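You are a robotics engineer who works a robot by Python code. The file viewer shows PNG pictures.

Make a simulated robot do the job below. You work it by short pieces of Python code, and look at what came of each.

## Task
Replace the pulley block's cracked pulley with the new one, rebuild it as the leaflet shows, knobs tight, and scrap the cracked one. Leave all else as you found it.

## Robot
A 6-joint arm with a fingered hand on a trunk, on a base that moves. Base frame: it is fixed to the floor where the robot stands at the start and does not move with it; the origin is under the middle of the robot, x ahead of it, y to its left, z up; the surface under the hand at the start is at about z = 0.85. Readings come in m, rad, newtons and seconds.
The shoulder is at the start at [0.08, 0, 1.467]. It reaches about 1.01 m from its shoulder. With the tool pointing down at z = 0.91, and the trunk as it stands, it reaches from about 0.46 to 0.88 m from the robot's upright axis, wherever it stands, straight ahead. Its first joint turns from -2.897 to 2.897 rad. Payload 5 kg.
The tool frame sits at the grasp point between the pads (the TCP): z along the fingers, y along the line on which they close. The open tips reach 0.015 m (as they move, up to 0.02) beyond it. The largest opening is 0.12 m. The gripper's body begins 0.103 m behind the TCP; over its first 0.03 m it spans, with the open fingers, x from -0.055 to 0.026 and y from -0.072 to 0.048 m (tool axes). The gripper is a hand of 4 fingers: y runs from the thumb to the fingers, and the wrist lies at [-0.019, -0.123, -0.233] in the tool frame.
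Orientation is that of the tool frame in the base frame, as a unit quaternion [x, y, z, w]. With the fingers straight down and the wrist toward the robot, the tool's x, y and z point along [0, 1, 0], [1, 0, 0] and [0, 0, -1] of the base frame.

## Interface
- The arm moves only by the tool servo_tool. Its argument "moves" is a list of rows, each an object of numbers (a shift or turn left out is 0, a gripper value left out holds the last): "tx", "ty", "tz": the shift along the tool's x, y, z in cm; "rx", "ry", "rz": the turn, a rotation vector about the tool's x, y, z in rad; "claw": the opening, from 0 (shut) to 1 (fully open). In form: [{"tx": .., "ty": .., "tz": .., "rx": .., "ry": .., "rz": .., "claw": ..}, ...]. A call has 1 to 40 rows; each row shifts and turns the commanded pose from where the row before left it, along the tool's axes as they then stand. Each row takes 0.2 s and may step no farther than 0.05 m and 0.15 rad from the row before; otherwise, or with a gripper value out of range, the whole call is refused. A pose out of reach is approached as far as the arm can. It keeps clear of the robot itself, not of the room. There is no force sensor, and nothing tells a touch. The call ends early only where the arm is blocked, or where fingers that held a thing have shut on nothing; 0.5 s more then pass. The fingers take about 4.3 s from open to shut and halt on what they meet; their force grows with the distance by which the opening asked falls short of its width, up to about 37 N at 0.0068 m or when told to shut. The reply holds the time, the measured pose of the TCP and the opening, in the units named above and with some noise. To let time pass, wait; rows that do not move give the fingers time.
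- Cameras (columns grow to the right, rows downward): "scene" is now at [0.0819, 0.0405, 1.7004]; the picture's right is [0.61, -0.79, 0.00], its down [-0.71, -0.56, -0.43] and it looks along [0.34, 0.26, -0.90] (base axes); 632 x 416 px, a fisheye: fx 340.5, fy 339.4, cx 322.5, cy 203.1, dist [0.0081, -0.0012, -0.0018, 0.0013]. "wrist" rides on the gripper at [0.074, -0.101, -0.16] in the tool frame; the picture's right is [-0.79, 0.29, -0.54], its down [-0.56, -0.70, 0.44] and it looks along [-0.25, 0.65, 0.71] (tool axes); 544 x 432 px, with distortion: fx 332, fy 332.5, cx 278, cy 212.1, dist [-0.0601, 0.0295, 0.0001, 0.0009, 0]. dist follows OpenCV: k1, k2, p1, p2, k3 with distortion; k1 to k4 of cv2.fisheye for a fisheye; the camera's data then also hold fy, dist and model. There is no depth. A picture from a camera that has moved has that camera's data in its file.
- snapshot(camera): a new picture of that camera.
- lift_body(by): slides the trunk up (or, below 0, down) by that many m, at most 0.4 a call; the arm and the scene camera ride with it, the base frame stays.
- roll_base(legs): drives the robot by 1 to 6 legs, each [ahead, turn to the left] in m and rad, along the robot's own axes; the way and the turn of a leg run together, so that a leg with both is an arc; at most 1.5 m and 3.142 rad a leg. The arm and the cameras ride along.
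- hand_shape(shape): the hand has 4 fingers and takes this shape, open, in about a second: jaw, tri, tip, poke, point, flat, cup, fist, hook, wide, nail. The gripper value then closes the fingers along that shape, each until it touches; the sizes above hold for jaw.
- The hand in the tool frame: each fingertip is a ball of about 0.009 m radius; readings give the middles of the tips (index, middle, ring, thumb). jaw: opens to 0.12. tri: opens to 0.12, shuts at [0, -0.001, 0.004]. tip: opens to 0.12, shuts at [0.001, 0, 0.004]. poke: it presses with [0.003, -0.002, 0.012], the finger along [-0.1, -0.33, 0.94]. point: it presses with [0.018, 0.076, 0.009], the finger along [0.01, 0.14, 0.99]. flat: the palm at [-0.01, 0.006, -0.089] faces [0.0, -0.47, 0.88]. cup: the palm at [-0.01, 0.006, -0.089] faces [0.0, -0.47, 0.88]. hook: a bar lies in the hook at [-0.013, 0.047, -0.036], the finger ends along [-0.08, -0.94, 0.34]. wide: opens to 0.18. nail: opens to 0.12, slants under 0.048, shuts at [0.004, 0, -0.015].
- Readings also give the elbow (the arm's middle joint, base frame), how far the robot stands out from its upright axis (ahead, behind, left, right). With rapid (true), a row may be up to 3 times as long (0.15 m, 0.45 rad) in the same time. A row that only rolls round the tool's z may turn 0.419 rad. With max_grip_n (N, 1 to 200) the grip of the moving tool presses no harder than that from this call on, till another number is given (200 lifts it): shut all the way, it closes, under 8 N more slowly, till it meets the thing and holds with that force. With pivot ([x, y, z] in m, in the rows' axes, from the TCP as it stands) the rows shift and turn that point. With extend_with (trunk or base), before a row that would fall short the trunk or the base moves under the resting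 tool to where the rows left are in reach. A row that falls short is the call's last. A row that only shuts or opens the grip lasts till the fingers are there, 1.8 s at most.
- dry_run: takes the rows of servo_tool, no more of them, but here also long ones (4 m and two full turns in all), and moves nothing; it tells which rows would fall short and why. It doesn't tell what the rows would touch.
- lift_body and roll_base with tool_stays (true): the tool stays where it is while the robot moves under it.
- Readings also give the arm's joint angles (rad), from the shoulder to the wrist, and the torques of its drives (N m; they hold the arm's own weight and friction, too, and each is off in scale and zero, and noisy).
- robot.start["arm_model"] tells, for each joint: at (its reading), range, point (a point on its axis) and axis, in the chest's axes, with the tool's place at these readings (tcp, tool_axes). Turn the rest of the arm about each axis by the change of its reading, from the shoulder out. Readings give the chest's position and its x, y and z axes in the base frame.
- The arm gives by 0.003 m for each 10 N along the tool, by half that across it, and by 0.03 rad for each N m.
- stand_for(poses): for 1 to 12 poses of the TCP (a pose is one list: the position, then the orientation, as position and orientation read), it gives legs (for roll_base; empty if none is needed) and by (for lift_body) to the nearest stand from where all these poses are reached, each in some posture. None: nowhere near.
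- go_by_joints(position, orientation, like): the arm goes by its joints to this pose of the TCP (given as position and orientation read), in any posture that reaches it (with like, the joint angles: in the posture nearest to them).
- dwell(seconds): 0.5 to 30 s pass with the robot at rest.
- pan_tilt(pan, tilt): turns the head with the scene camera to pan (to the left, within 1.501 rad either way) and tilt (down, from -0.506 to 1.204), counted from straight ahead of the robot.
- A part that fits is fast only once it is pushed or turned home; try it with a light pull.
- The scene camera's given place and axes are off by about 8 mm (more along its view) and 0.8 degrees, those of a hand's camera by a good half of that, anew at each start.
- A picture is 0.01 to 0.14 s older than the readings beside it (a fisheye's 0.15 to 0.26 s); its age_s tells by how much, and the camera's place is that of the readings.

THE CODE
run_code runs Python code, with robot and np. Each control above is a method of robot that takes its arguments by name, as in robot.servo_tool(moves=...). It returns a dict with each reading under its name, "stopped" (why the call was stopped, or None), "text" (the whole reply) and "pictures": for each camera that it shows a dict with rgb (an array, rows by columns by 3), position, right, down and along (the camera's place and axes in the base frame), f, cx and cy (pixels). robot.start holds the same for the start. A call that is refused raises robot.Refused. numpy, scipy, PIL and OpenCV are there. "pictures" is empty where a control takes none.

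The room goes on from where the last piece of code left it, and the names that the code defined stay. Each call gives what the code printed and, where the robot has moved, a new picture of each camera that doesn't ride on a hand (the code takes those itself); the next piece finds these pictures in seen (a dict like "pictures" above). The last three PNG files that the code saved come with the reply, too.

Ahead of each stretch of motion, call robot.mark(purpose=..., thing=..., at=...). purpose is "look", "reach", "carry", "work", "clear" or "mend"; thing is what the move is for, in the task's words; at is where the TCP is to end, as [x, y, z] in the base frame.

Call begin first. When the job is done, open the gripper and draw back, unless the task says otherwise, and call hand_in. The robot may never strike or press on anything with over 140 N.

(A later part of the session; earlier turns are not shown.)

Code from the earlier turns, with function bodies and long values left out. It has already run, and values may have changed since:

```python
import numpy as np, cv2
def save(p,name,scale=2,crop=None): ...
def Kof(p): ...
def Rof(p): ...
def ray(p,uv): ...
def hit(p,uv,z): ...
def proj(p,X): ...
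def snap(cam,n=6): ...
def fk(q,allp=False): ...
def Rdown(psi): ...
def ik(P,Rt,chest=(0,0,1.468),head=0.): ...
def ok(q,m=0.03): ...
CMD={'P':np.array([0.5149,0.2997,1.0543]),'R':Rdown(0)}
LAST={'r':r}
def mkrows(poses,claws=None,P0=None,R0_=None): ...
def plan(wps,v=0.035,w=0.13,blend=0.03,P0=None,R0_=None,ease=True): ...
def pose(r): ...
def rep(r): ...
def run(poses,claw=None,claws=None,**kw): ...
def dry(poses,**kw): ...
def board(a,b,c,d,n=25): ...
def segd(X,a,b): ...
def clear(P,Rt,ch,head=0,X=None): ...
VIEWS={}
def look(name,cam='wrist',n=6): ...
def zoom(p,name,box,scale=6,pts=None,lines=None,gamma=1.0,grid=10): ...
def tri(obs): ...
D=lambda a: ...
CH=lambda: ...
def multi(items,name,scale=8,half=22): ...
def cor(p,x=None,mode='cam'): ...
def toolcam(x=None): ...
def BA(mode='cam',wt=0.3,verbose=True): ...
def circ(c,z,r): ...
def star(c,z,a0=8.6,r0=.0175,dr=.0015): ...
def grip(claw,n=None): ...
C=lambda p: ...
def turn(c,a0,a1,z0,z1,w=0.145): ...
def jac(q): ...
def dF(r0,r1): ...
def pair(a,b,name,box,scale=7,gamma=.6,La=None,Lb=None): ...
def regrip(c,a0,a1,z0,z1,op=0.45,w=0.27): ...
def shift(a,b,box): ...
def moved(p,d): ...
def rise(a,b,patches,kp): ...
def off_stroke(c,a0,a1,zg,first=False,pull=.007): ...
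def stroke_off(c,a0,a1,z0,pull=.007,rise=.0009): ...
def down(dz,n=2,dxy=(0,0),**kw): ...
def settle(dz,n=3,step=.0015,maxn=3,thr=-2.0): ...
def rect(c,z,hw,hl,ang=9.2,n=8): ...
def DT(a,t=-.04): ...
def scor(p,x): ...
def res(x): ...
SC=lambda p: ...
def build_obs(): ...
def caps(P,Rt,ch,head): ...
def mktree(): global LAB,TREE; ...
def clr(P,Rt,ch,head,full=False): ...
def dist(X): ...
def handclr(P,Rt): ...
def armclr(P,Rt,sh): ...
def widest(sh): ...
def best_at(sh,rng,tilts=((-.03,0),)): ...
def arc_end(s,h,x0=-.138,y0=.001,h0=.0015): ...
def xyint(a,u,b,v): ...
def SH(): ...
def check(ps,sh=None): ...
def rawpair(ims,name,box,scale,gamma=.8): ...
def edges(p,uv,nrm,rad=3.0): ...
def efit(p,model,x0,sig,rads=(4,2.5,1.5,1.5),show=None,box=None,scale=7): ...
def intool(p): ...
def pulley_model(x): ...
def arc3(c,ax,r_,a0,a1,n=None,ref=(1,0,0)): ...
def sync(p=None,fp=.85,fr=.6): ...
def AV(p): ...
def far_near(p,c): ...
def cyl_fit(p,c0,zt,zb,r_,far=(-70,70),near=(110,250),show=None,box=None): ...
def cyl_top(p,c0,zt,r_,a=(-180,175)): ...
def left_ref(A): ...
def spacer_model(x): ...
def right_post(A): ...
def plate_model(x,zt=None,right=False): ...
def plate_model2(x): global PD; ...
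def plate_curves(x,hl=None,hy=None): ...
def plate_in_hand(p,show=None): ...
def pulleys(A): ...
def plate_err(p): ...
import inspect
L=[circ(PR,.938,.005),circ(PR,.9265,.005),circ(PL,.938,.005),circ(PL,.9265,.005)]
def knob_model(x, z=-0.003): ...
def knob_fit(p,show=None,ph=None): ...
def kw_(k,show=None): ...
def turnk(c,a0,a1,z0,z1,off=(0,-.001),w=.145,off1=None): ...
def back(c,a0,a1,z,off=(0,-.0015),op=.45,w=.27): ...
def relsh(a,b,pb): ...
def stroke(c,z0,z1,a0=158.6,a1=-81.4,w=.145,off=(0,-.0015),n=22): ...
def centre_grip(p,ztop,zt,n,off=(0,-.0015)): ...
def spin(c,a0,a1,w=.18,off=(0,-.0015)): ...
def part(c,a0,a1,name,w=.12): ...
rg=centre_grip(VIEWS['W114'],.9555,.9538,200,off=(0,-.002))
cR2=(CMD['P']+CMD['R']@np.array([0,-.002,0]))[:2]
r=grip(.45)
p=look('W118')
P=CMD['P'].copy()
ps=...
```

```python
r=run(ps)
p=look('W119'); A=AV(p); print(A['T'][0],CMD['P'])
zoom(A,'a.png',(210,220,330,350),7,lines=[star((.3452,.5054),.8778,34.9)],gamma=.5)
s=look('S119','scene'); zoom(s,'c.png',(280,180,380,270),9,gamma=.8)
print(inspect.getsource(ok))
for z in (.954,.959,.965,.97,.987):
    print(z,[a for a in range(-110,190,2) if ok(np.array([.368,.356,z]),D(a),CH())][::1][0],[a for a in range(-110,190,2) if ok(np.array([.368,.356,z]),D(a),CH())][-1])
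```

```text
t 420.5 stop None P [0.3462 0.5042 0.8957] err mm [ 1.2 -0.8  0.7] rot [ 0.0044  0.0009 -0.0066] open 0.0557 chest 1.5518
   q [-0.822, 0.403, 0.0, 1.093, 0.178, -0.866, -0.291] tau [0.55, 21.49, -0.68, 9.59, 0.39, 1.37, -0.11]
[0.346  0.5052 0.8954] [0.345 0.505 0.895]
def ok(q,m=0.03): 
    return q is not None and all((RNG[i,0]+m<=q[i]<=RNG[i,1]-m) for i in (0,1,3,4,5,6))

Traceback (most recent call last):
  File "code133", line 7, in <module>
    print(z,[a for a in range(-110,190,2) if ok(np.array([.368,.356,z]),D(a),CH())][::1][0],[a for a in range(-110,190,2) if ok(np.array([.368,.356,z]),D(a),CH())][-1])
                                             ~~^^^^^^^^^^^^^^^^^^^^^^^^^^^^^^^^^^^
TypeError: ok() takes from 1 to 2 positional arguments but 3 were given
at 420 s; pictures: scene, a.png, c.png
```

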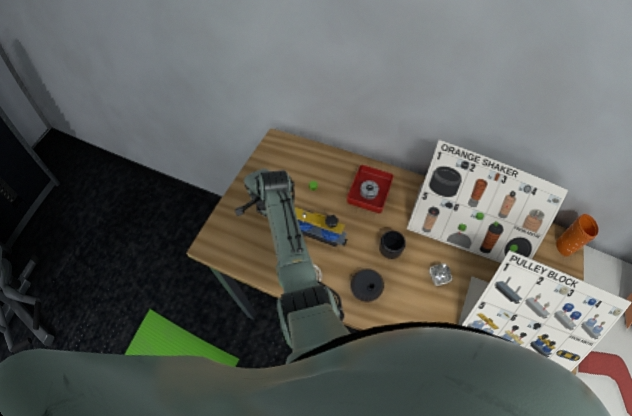

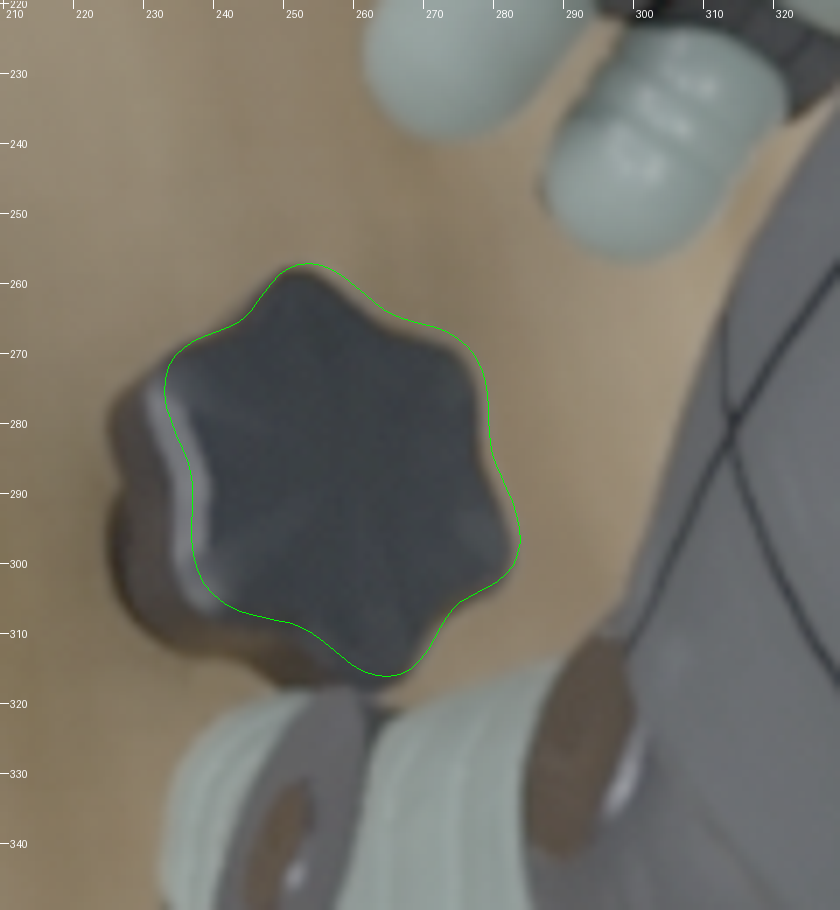

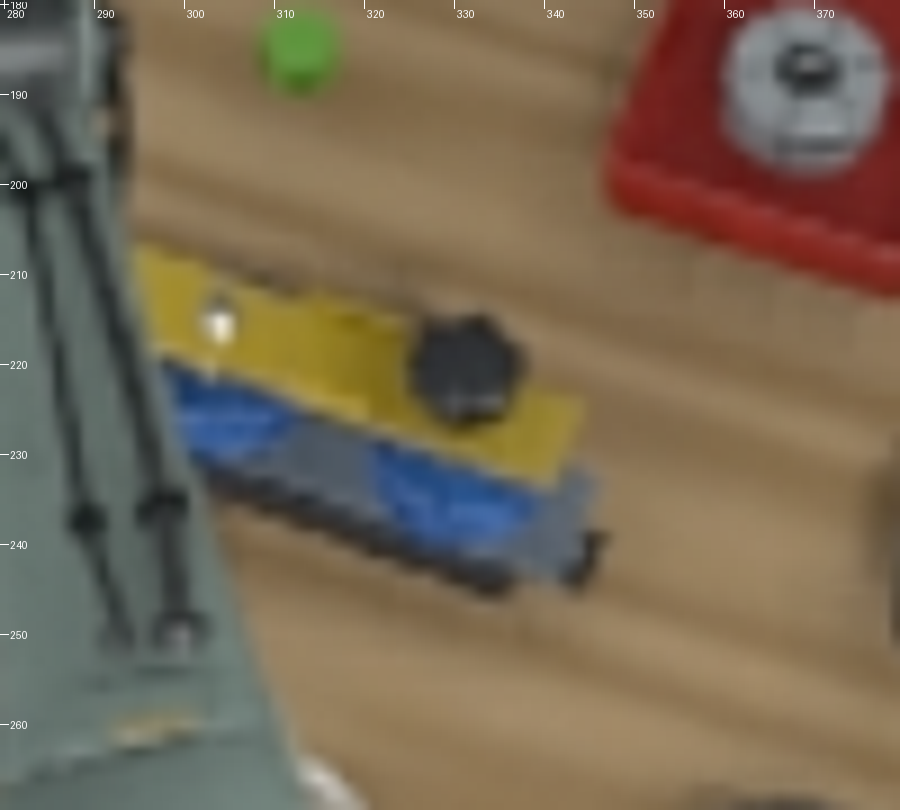

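```python
def mdl(x):
    t=np.radians(np.linspace(60+90-178,60+90-35,70)); r=.0175+.0015*np.cos(6*(t-x[2]))
    return [np.c_[x[0]+r*np.cos(t),x[1]+r*np.sin(t),np.full(70,.8778)]]
o=efit(A,mdl,[.345,.505,np.radians(34.9)],[.003,.003,.2]); print(o)
```

```text
(array([0.3441, 0.5047, 0.6059]), 0.2663209003216214, 70)
at 420 s; pictures: none, as the robot has not moved
```

```python
for z in (.954,.959,.965,.97,.987):
    print(z,[(a,round(float(abs(ik(np.array([.368,.356,z]),D(a),CH())[5])),2),round(float(ik(np.array([.368,.356,z]),D(a),CH())[3]),2)) for a in (-92,-88,-85,-81,158,162,166,170,174) if ik(np.array([.368,.356,z]),D(a),CH()) is not None])
sync(VIEWS['W119'],fp=.7)
t=o[0][:2]+.0012*D(60)[:2,1]
r=run(plan([((t[0],t[1],.8750),D(60))],v=.012))
p=look('W120'); kw_('W120')
r=grip(0,22)
p=look('W121'); kw_('W121','a.png')
```

```text
0.954 [(-92, 1.91, 0.67), (-88, 1.92, 0.73), (-85, 1.92, 0.78), (-81, 1.91, 0.83), (158, 1.77, 0.59), (162, 1.76, 0.51), (166, 1.74, 0.4)]
0.959 [(-92, 1.93, 0.7), (-88, 1.94, 0.76), (-85, 1.93, 0.8), (-81, 1.93, 0.85), (158, 1.79, 0.62), (162, 1.79, 0.55), (166, 1.78, 0.46), (170, 1.74, 0.34)]
0.965 [(-92, 1.96, 0.73), (-88, 1.96, 0.78), (-85, 1.95, 0.83), (-81, 1.94, 0.88), (158, 1.82, 0.66), (162, 1.82, 0.59), (166, 1.81, 0.52), (170, 1.79, 0.43), (174, 1.74, 0.27)]
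0.97 [(-92, 1.97, 0.75), (-88, 1.97, 0.81), (-85, 1.97, 0.85), (-81, 1.96, 0.9), (158, 1.84, 0.69), (162, 1.84, 0.62), (166, 1.84, 0.56), (170, 1.83, 0.48), (174, 1.8, 0.38)]
0.987 [(-92, 2.03, 0.83), (-88, 2.03, 0.88), (-85, 2.02, 0.91), (-81, 2.01, 0.96), (158, 1.89, 0.77), (162, 1.9, 0.72), (166, 1.91, 0.66), (170, 1.91, 0.61), (174, 1.9, 0.54)]
t 421.5 stop None P [0.3454 0.5065 0.8729] err mm [ 0.7487  0.7721 -2.1   ] rot [-0.0049 -0.0028 -0.0047] open 0.0557 chest 1.5518
   q [-0.829, 0.421, 0.0, 1.004, 0.175, -0.798, -0.297] tau [-0.16, 21.49, -0.45, 9.5, 0.35, 1.53, -0.21]
W120 [-0.11 -0.95] ph 56.1 rms 0.49 70 world [0.3441 0.5058 0.8762] psi 59.8 lobe 33.8
t 423.8 stop None P [0.3454 0.5065 0.8731] err mm [ 0.7487  0.7721 -1.9   ] rot [-0.0035 -0.0053 -0.0047] open 0.0282 chest 1.5518
   q [-0.829, 0.421, 0.0, 1.005, 0.173, -0.798, -0.297] tau [0.17, 21.98, -1.05, 9.15, 0.42, 1.42, -0.17]
   tips [[0.0111, 0.0213, 0.0053], [-0.011, 0.0206, 0.0039], [-0.0323, -0.0077, -0.0715], [0.0001, -0.0271, 0.003]]
W121 [ 0.03 -1.76] ph 54.8 rms 0.27 64 world [0.3436 0.5052 0.8763] psi 59.8 lobe 35.0
at 424 s; pictures: scene, a.png
```

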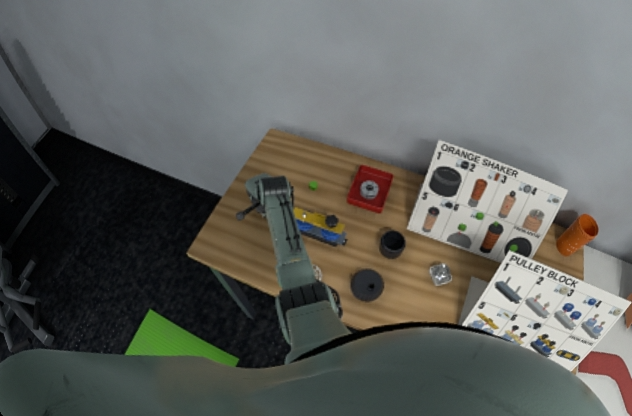

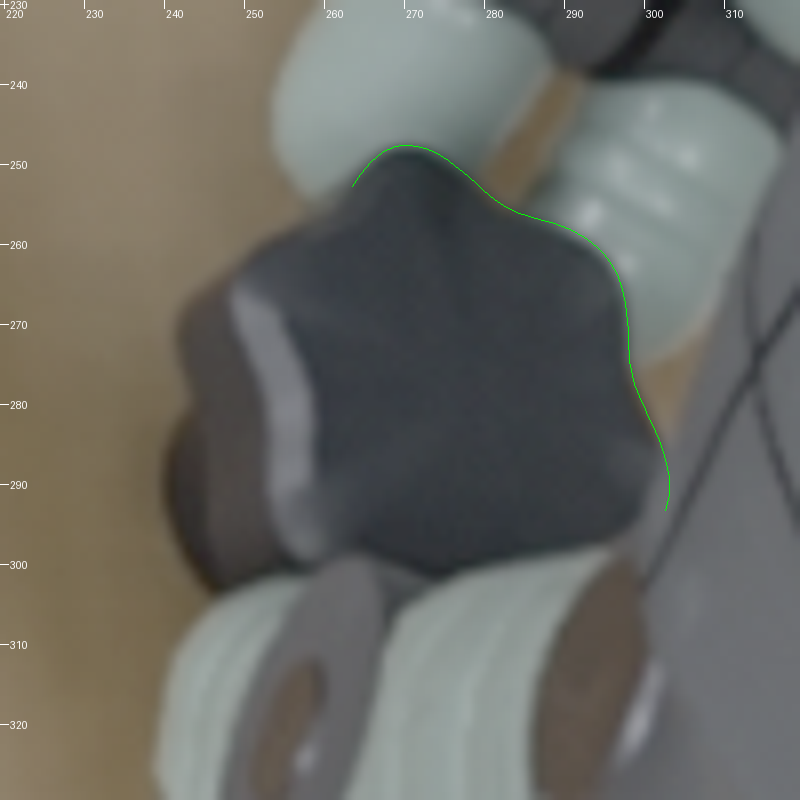

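```python
robot.mark(purpose="carry",thing="left knob, onto the left post",at=[0.366,0.357,0.957])
CMD['P']=CMD['P']+np.array([.0004,.0005,-.001])
P=CMD['P'].copy(); offk=(.0005,-.0027); cL=np.array([.3682,.3564])
c=np.array([.3685,.3558])-(D(160)@np.r_[offk,0])[:2]
ps=plan([((P[0],P[1],.93),D(68)),((0.352,0.46,.987),D(102)),((c[0],c[1],.987),D(157)),((c[0],c[1],.966),D(160))],v=[.02,.03,.03,.01],blend=.02)
print(robot.dry_run(moves=mkrows(ps,[None]*len(ps)))['text']); print(np.array([a for a,b in ps]))
r=run(ps)
p=look('W122'); kw_('W122'); A=AV(p); B=AV(VIEWS['W20'])
zoom(A,'a.png',(150,200,330,350),6,lines=L,gamma=.6); zoom(B,'b.png',(150,200,330,350),6,lines=L,gamma=.6)
print(A['T'][0],B['T'][0],c)
```

```text
every row is in reach
fingertips at the last pose, as now bent (base frame): [[0.342, 0.354, 0.962], [0.35, 0.374, 0.963], [0.384, 0.385, 1.039], [0.391, 0.348, 0.964]]
[[0.3451 0.5062 0.8839]
 [0.3451 0.5062 0.9037]
 [0.3453 0.5048 0.923 ]
 [0.3462 0.4988 0.9381]
 [0.3476 0.4894 0.9507]
 [0.3491 0.4794 0.9631]
 [0.3506 0.4692 0.9752]
 [0.3523 0.4574 0.9835]
 [0.354  0.4451 0.9867]
 [0.3559 0.4314 0.987 ]
 [0.3578 0.4176 0.987 ]
 [0.3597 0.4038 0.987 ]
 [0.3616 0.3901 0.987 ]
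 [0.3635 0.3763 0.987 ]
 [0.365  0.3651 0.9857]
 [0.366  0.3578 0.9806]
 [0.3661 0.3572 0.971 ]
 [0.3661 0.3572 0.966 ]]
t 427.9 stop None P [0.3655 0.3576 0.9669] err mm [-0.6338  0.4067  0.9   ] rot [ 0.0011 -0.0016  0.0009] open 0.0279 chest 1.5518
   q [-0.55, 0.77, 0.0, 0.661, 0.506, -1.834, -2.215] tau [0.39, 25.71, -0.24, 7.21, 1.1, -0.95, -0.16]
W122 [ 0.64 -2.01] ph 56.6 rms 0.26 63 world [0.3665 0.3562 0.9693] psi 160.1 lobe 13.4
[0.3649 0.3575 0.9663] [0.3672 0.3549 0.9631] [0.3661 0.3572]
at 428 s; pictures: scene, a.png, b.png
```

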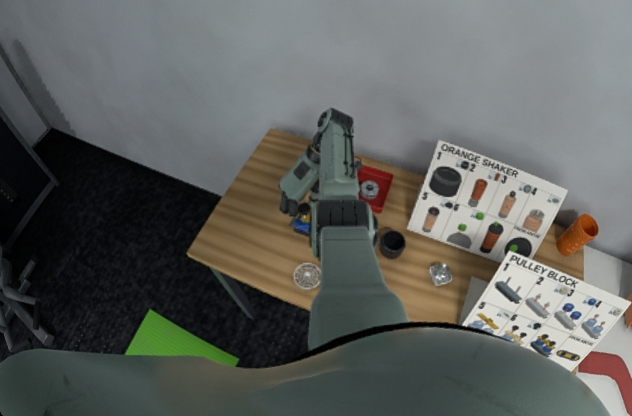

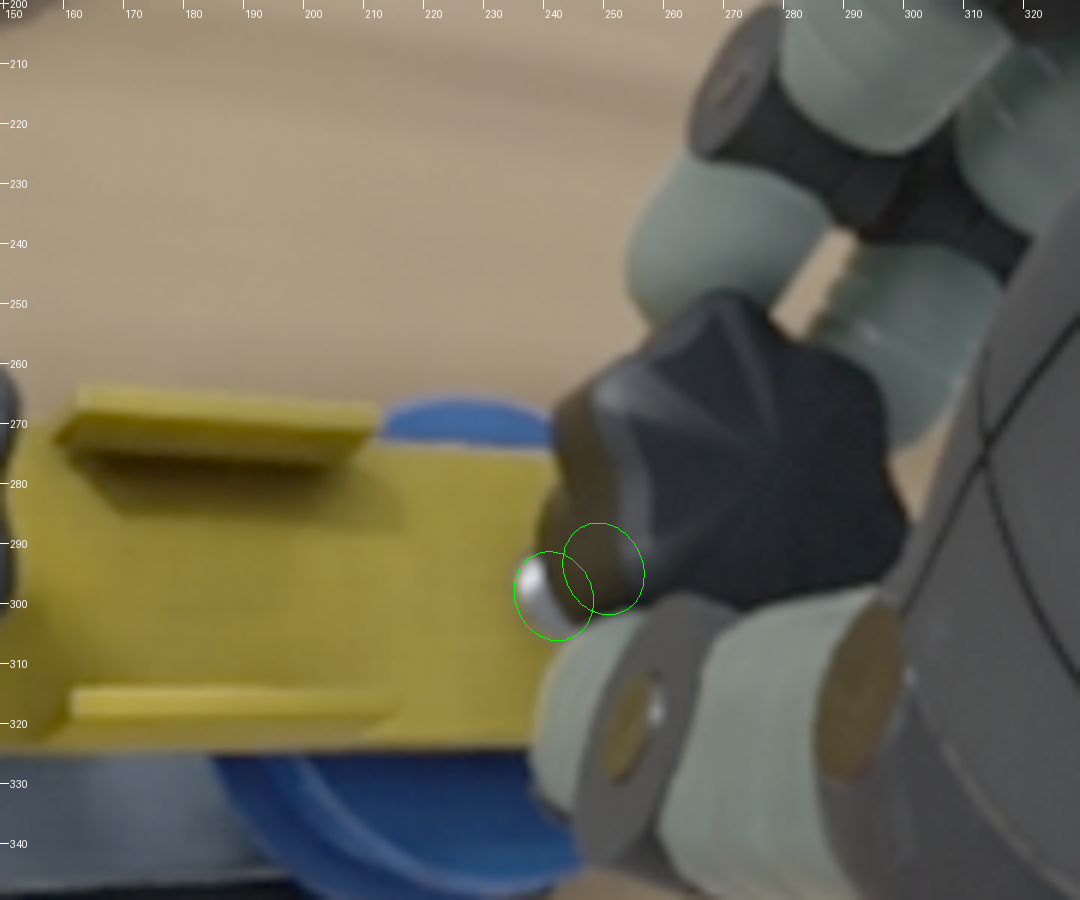

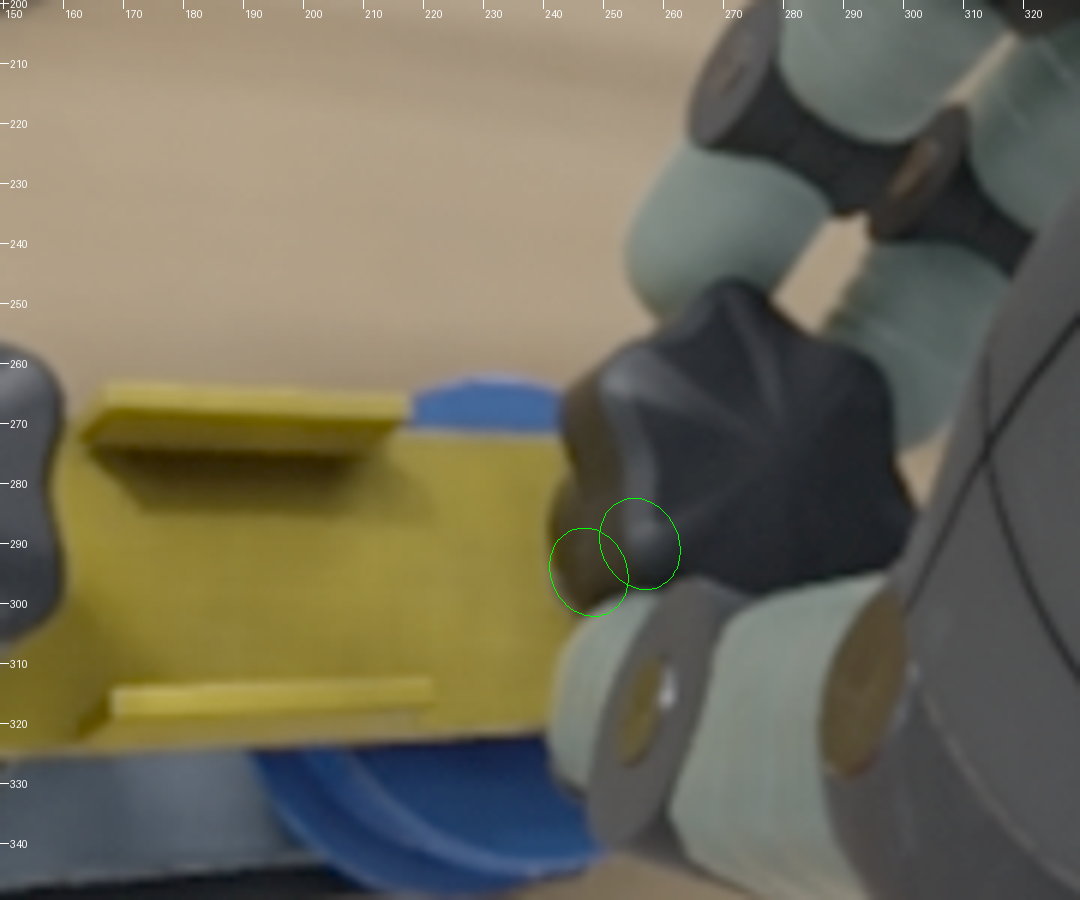

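```python
r=down(.004,2,dxy=(.0004,.0006)); r0=r
print(settle(.0045,2,step=.001,maxn=2,thr=-2.5)); print(dF(r0,LAST['r']))
p=look('W123'); kw_('W123'); A=AV(p); print(A['T'][0],CMD['P'])
rawpair([VIEWS['W19'],p],'a.png',(190,210,330,350),6,gamma=.6)
```

```text
t 428.6 stop None P [0.3654 0.3585 0.9628] err mm [-1.1338  0.7067  0.8   ] rot [ 0.0011 -0.0016  0.0009] open 0.0278 chest 1.5518
   q [-0.55, 0.777, 0.0, 0.637, 0.504, -1.817, -2.222] tau [0.22, 26.96, -1.21, 7.55, 1.08, -0.89, -0.2]
   moved mm [-0.1  0.9 -4.1] dF [0.73 0.22 1.11 0.05]
t 429.3 stop None P [0.3664 0.357  0.9584] err mm [-0.1338 -0.7933  0.9   ] rot [ 0.0011 -0.0016  0.0009] open 0.0278 chest 1.5518
   q [-0.55, 0.787, 0.0, 0.604, 0.503, -1.798, -2.234] tau [0.45, 26.21, -0.43, 7.58, 0.98, -0.82, -0.21]
   moved mm [ 1.  -1.5 -4.4] dF [ 0.09 -0.18 -0.94 -0.  ]
t 429.8 stop None P [0.3661 0.3571 0.9556] err mm [-0.4338 -0.6933 -0.9   ] rot [ 0.0011 -0.0016  0.0009] open 0.0278 chest 1.5518
   q [-0.55, 0.789, 0.0, 0.595, 0.503, -1.792, -2.236] tau [0.6, 26.63, -0.91, 7.42, 0.91, -0.64, -0.27]
   moved mm [-0.3  0.1 -2.8] dF [ 0.68  0.18 -0.35  0.03]
t 430.4 stop None P [0.3661 0.3571 0.9555] err mm [-0.4338 -0.6933  0.    ] rot [ 0.0011 -0.0016  0.0009] open 0.0278 chest 1.5519
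   q [-0.55, 0.791, 0.0, 0.592, 0.503, -1.791, -2.238] tau [-0.2, 25.69, -0.72, 6.66, 0.89, -0.45, -0.25]
   moved mm [ 0.   0.  -0.1] dF [-0.59  0.68 -2.04 -0.05]
end -3.33
True
[ 0.18  0.69 -3.33 -0.01]
W123 [ 0.52 -1.86] ph 56.5 rms 0.36 65 world [0.3679 0.3564 0.9591] psi 160.0 lobe 13.6
[0.3664 0.3575 0.9561] [0.3665 0.3578 0.9555]
at 430 s; pictures: scene, a.png
```

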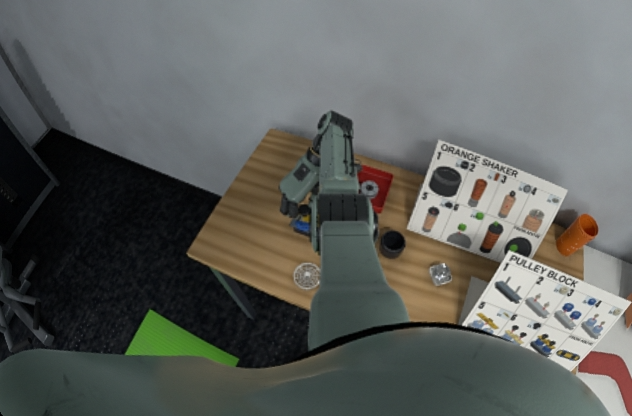

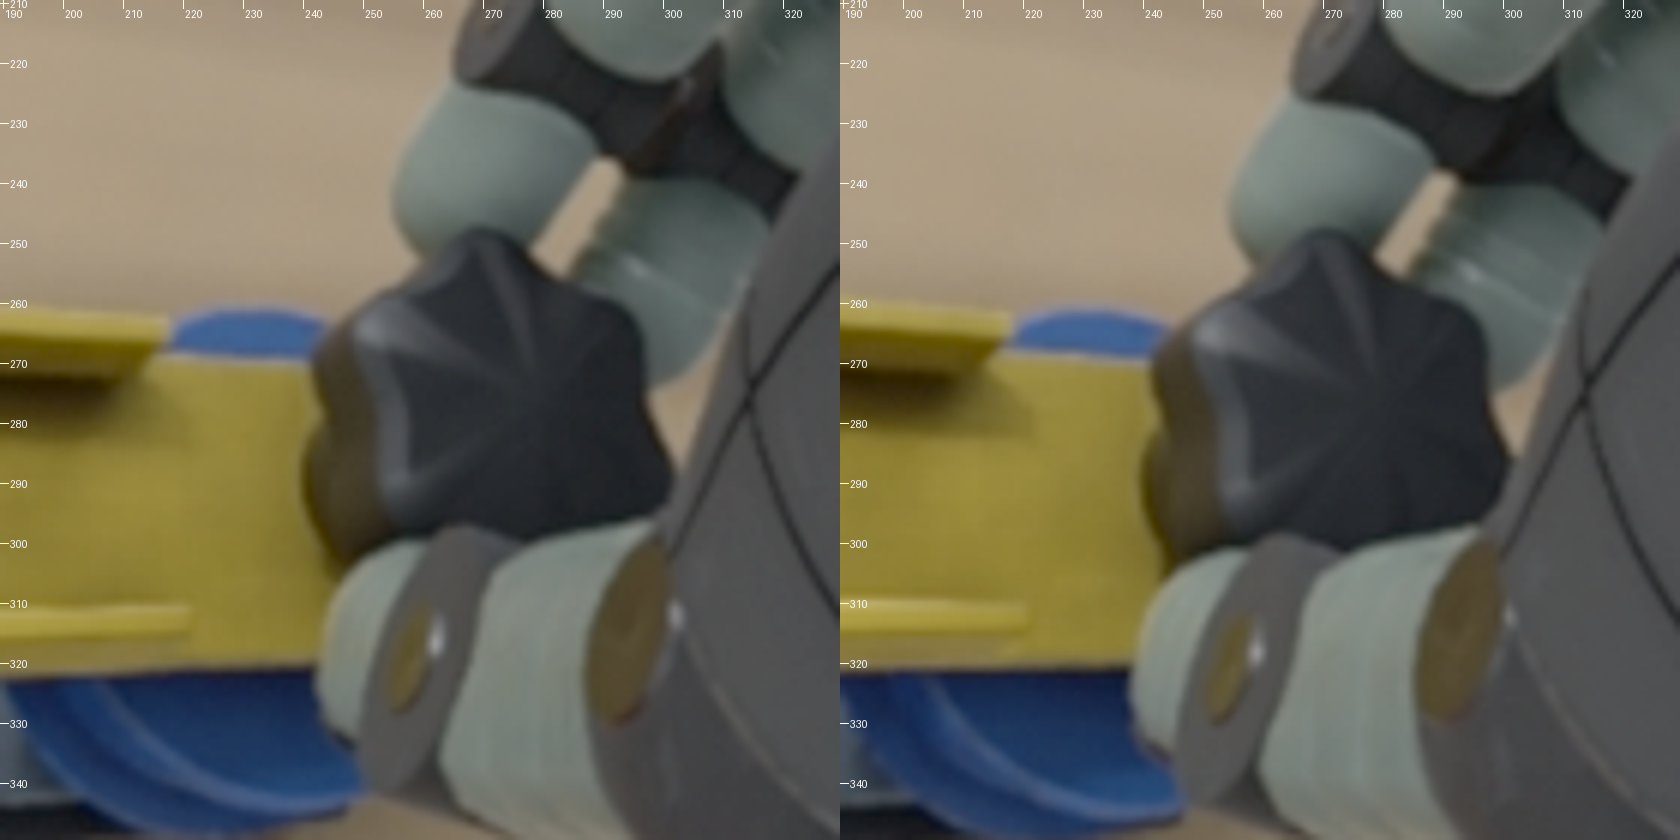

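```python
robot.mark(purpose="work",thing="left knob: screw it down tight",at=[0.368,0.356,0.954])
cL=np.array([.3683,.3564]); A0,A1=160,-86
off0=(CMD['R'].T@(np.r_[cL,CMD['P'][2]]-CMD['P']))[:2]; print(off0)
ps=turnk(cL,A0,A1,.9555,.9547,off0,w=.145,off1=(.0005,-.0023))
d=robot.dry_run(moves=mkrows(ps,[None]*len(ps)))['text']; print(d)
if d.startswith('every'):
    r=run(ps); p=look('W124'); kw_('W124')
    r=back(cL,A1,A0,.9566,off=(0,-.002))
    p=look('W125'); kw_('W125'); print(AV(p)['T'][0],CMD['P'])
    PB3=(190,255,236,335); relsh('W123','W125',PB3)
    rawpair([VIEWS['W123'],p],'a.png',(190,210,330,350),6,gamma=.6)
    rawpair([VIEWS['W5'],VIEWS['W124']],'b.png',(190,210,330,350),6,gamma=.6)
```

```text
[ 0.0007 -0.0021]
every row is in reach
fingertips at the last pose, as now bent (base frame): [[0.38, 0.334, 0.951], [0.358, 0.332, 0.952], [0.334, 0.357, 1.034], [0.366, 0.381, 0.953]]
t 437.2 stop None P [0.3672 0.3542 0.9555] err mm [-0.7617  0.1293  0.8   ] rot [-0.0059 -0.0042  0.0002] open 0.0283 chest 1.5518
   q [-0.876, 0.691, 0.0, 0.778, -0.466, -1.93, 2.316] tau [0.49, 25.45, -0.8, 7.25, -1.15, -0.54, -0.12]
W124 [ 0.29 -1.74] ph 55.3 rms 0.4 58 world [0.3672 0.3562 0.9585] psi -86.0 lobe 8.7
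t 442.4 stop None P [0.3665 0.3574 0.9581] err mm [0.0794 0.316  1.5   ] rot [0.0005 0.0028 0.0037] open 0.0541 chest 1.5518
   q [-0.548, 0.784, 0.0, 0.607, 0.504, -1.801, -2.234] tau [-0.25, 26.62, -0.94, 6.85, 0.98, -0.81, -0.17]
W125 [ 0.34 -3.41] ph 1.7 rms 0.25 69 world [0.3686 0.356  0.9612] psi 160.2 lobe 8.5
[0.3655 0.3574 0.9582] [0.3664 0.3571 0.9566]
W123 W125 knob [-0.52  2.39] plate [-1.13  1.5 ] sunk mm -0.26
at 442 s; pictures: scene, a.png, b.png
```

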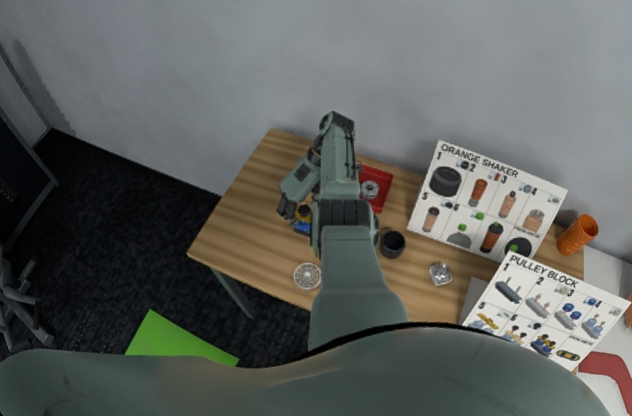

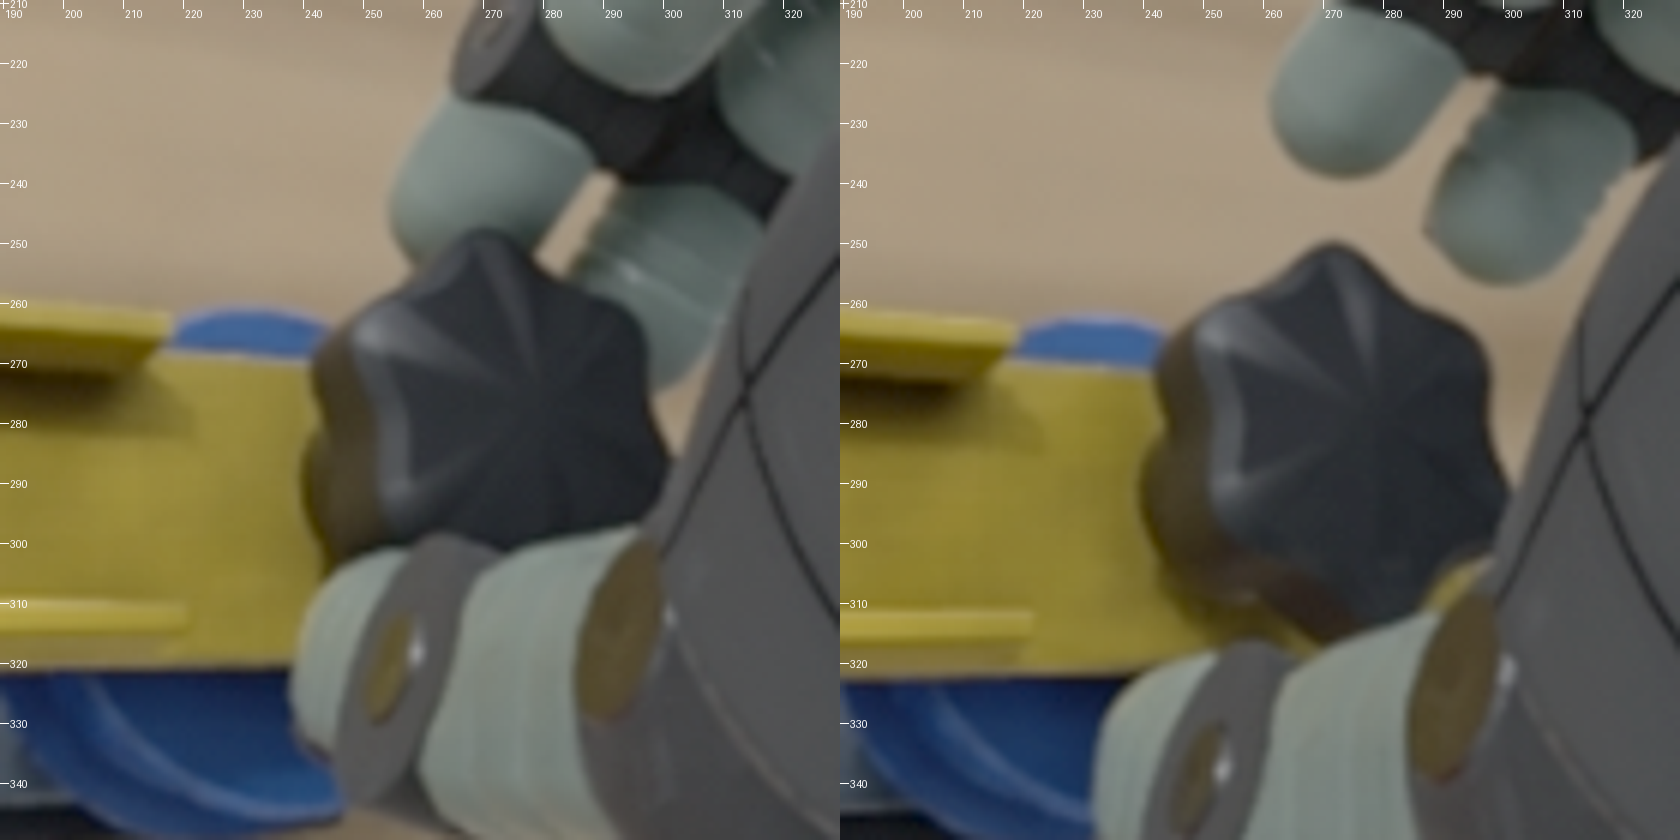

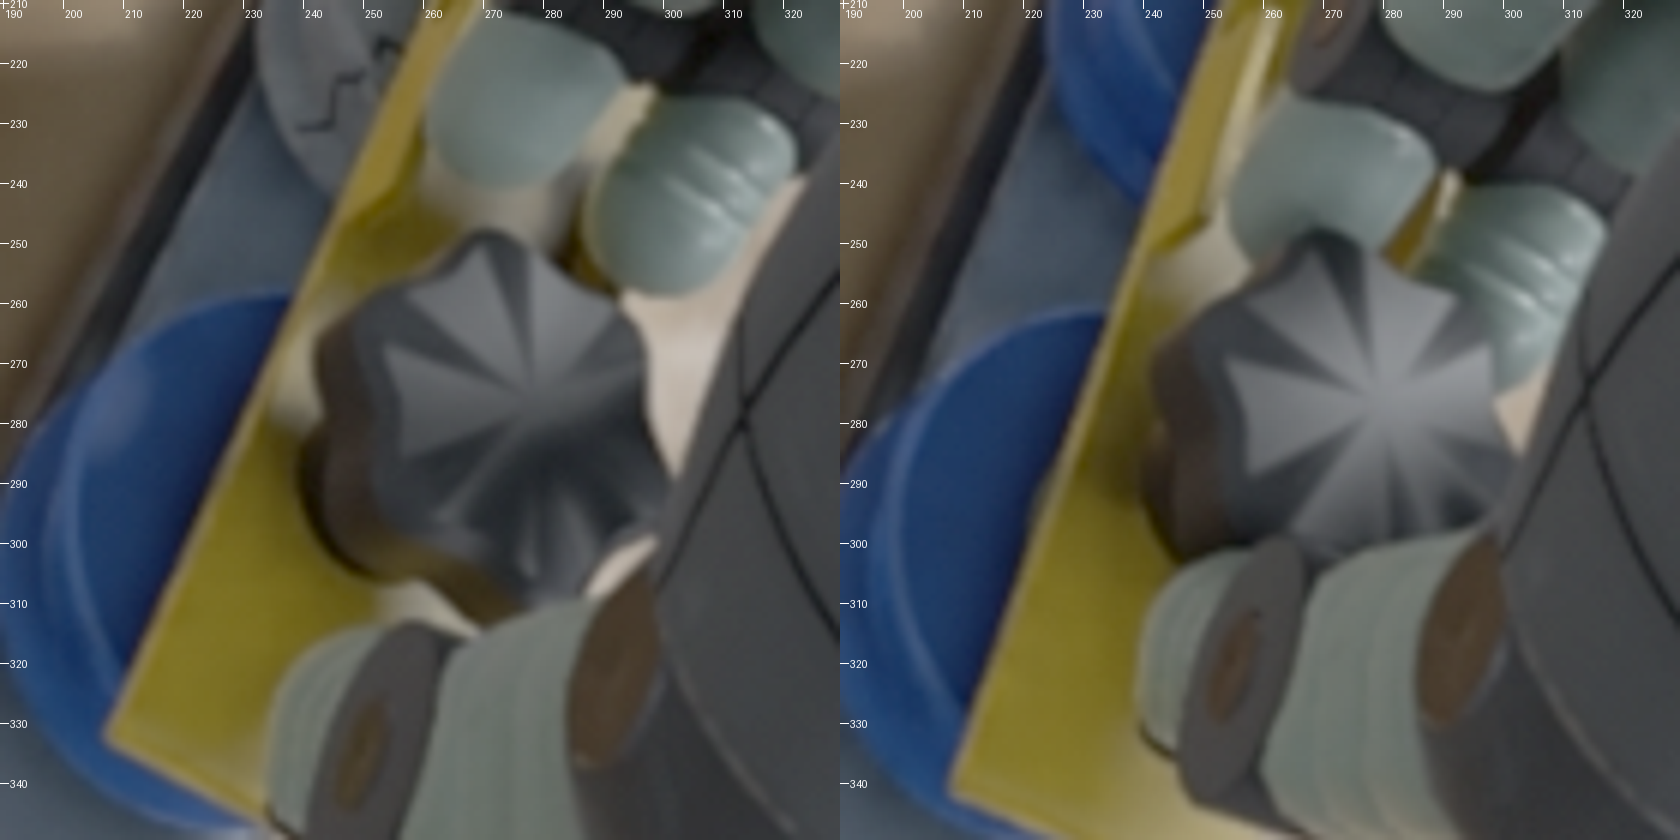

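```python
for PB in [(205,304,232,324),(160,304,232,330),(205,256,236,270),(180,304,232,345)]:
    relsh('W123','W125',PB)
```

```text
W123 W125 knob [-0.52  2.39] plate [3.04 1.31] sunk mm 3.59
W123 W125 knob [-0.52  2.39] plate [1.28 1.47] sunk mm 1.93
W123 W125 knob [-0.52  2.39] plate [0.3  1.61] sunk mm 0.97
W123 W125 knob [-0.52  2.39] plate [0.52 1.41] sunk mm 1.27
at 442 s; pictures: none, as the robot has not moved
```

```python
PB3=(205,256,236,270); offs=(0,-.002)
grip(0,22); spin(cL,A0,A1,off=offs); p=look('W126'); kw_('W126')
r=back(cL,A1,A0,.9558,off=offs); p=look('W127'); kw_('W127'); print(AV(p)['T'][0],CMD['P']); relsh('W125','W127',PB3); relsh('W125','W127',(160,304,232,330))
if np.linalg.norm(AV(p)['T'][0]-CMD['P'])<.003:
    grip(0,22); spin(cL,A0,A1,off=offs); p=look('W128'); kw_('W128')
    r=back(cL,A1,A0,.9550,off=offs); p=look('W129'); kw_('W129'); print(AV(p)['T'][0],CMD['P']); relsh('W125','W129',PB3); relsh('W125','W129',(160,304,232,330))
rawpair([VIEWS['W125'],p],'a.png',(190,210,330,350),6,gamma=.6)
```

```text
t 444.3 stop None P [0.3669 0.3566 0.9588] err mm [ 0.4794 -0.484   2.2   ] rot [ 0.      0.     -0.0036] open 0.0276 chest 1.5518
   q [-0.548, 0.784, 0.0, 0.607, 0.503, -1.801, -2.231] tau [-0.47, 26.29, -0.61, 6.65, 1.48, -1.06, -0.15]
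   tips [[0.0106, 0.0207, 0.0054], [-0.012, 0.0223, 0.004], [-0.0335, -0.009, -0.0717], [0.0005, -0.0257, 0.0026]]
t 449.7 stop None P [0.3693 0.3555 0.9575] err mm [0.8605 1.0951 1.7542] rot [-0.0014 -0.0161 -0.0018] open 0.0263 chest 1.5519
   q [-0.876, 0.684, 0.0, 0.796, -0.473, -1.932, 2.32] tau [0.85, 23.97, -0.94, 6.92, -1.23, -1.52, -0.18]
W126 [-0.4  -2.84] ph 0.0 rms 0.39 59 world [0.3681 0.3576 0.9598] psi -86.1 lobe 3.9
t 455.2 stop None P [0.3664 0.3562 0.9587] err mm [-0.0206 -0.884   2.9   ] rot [ 0.0023 -0.0033 -0.0036] open 0.0543 chest 1.5519
   q [-0.548, 0.78, 0.0, 0.616, 0.503, -1.799, -2.231] tau [-0.54, 26.49, -0.36, 6.13, 1.18, -0.84, -0.19]
W127 [ 0.87 -3.04] ph 7.4 rms 0.12 70 world [0.3683 0.3541 0.9608] psi 159.9 lobe 2.6
[0.3658 0.356  0.9578] [0.3664 0.3571 0.9558]
W125 W127 knob [-0.55 -1.  ] plate [ 0.43 -1.69] sunk mm 1.23
W125 W127 knob [-0.55 -1.  ] plate [ 0.67 -1.89] sunk mm 1.55
t 457.3 stop None P [0.3653 0.3571 0.9579] err mm [-1.1206  0.016   2.1   ] rot [ 0.0011 -0.0016 -0.0047] open 0.0259 chest 1.5518
   q [-0.548, 0.78, 0.0, 0.616, 0.504, -1.799, -2.227] tau [1.35, 27.4, -0.71, 8.52, 0.76, -0.41, -0.31]
   tips [[0.0114, 0.019, 0.0048], [-0.0122, 0.0197, 0.0043], [-0.0339, -0.0083, -0.072], [0.0002, -0.0273, 0.0032]]
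t 462.7 stop None P [0.3686 0.3537 0.9578] err mm [ 0.1605 -0.7049  2.8542] rot [-0.0037 -0.0081 -0.0058] open 0.0248 chest 1.5509
   q [-0.873, 0.686, 0.0, 0.792, -0.468, -1.934, 2.314] tau [1.33, 25.09, -0.46, 7.19, -1.48, -1.11, -0.05]
W128 [ 0.06 -4.45] ph 6.5 rms 0.35 56 world [0.3682 0.3581 0.9602] psi -86.2 lobe 57.3
t 468.1 stop None P [0.3667 0.3573 0.957 ] err mm [0.2794 0.216  2.    ] rot [0.0016 0.0011 0.0009] open 0.0533 chest 1.5505
   q [-0.546, 0.792, 0.0, 0.588, 0.503, -1.792, -2.241] tau [0.16, 25.86, -0.73, 6.58, 0.95, -0.85, -0.14]
W129 [ 1.24 -3.32] ph 12.1 rms 0.12 70 world [0.3693 0.3553 0.9601] psi 160.1 lobe 58.0
[0.3666 0.3576 0.9571] [0.3664 0.3571 0.955 ]
W125 W129 knob [-1.19 -0.92] plate [ 0.86 -2.42] sunk mm 2.55
W125 W129 knob [-1.19 -0.92] plate [ 0.08 -2.69] sunk mm 1.98
at 468 s; pictures: scene, a.png
```

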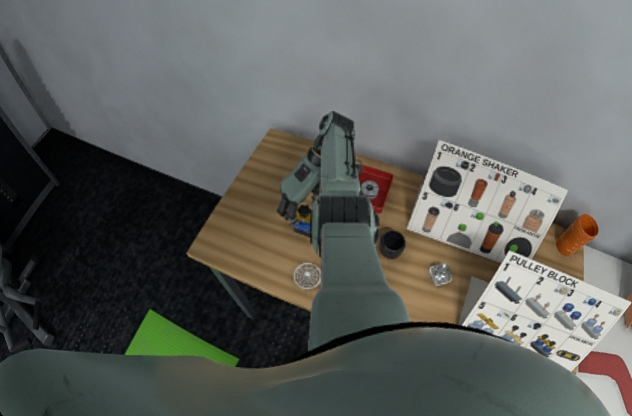

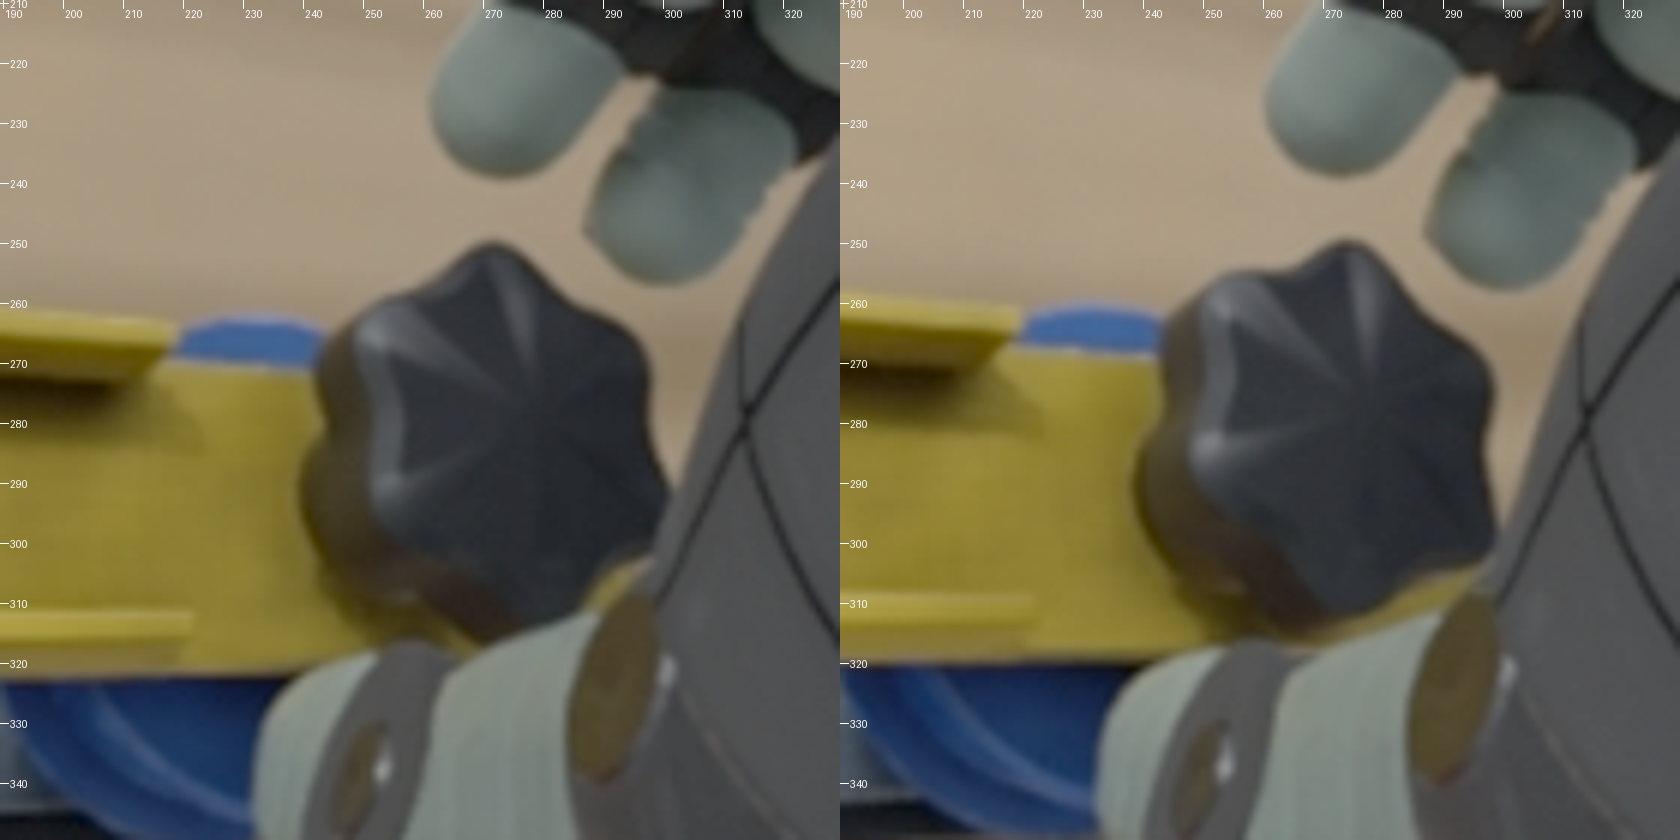

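```python
CMD['P']=CMD['P']+np.array([0,0,.0017])
P=CMD['P']+np.array([0,0,-.0013])
run([(P,CMD['R']),(P,CMD['R'])],claws=[None,0],max_grip_n=22); spin(cL,A0,A1,off=offs); p=look('W130'); kw_('W130')
r=back(cL,A1,A0,.9546,off=offs); p=look('W131'); kw_('W131'); print(AV(p)['T'][0],CMD['P']); relsh('W125','W131',PB3); relsh('W125','W131',(160,304,232,330))
if np.linalg.norm(AV(p)['T'][0]-CMD['P'])<.0025:
    grip(0,22); spin(cL,A0,A1,off=offs); p=look('W132'); kw_('W132')
    r=back(cL,A1,A0,.9542,off=offs); p=look('W133'); kw_('W133'); print(AV(p)['T'][0],CMD['P']); relsh('W125','W133',PB3); relsh('W125','W133',(160,304,232,330))
rawpair([VIEWS['W125'],p],'a.png',(190,210,330,350),6,gamma=.6)
```

```text
t 470.2 stop None P [0.3673 0.3565 0.9556] err mm [ 0.8794 -0.584   0.2   ] rot [ 0.      0.     -0.0019] open 0.0294 chest 1.5505
   q [-0.546, 0.796, 0.0, 0.579, 0.503, -1.785, -2.239] tau [-0.98, 26.32, -0.65, 6.35, 1.48, -1.19, -0.11]
t 475.6 stop None P [0.3696 0.356  0.9555] err mm [1.1605 1.5951 0.9542] rot [ 0.0023 -0.0079  0.0002] open 0.0276 chest 1.5501
   q [-0.874, 0.689, 0.0, 0.782, -0.464, -1.925, 2.316] tau [2.57, 25.74, -0.57, 8.22, -2.27, -0.85, 0.09]
W130 [-0.89 -1.89] ph 9.3 rms 0.44 56 world [0.368  0.358  0.9583] psi -86.0 lobe 54.6
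t 480.8 stop None P [0.3665 0.3564 0.9579] err mm [ 0.0794 -0.684   3.3   ] rot [-0.0033 -0.0023 -0.0008] open 0.0547 chest 1.5509
   q [-0.546, 0.791, 0.0, 0.593, 0.501, -1.792, -2.238] tau [0.2, 26.22, -0.55, 6.35, 1.0, -0.96, -0.23]
W131 [ 0.55 -3.25] ph 17.1 rms 0.12 70 world [0.3691 0.3546 0.96  ] psi 160.0 lobe 52.9
[0.3662 0.3562 0.957 ] [0.3664 0.3571 0.9546]
W125 W131 knob [-0.21 -0.41] plate [ 2.34 -2.26] sunk mm 3.23
W125 W131 knob [-0.21 -0.41] plate [ 2.22 -2.31] sunk mm 3.15
at 481 s; pictures: scene, a.png
```

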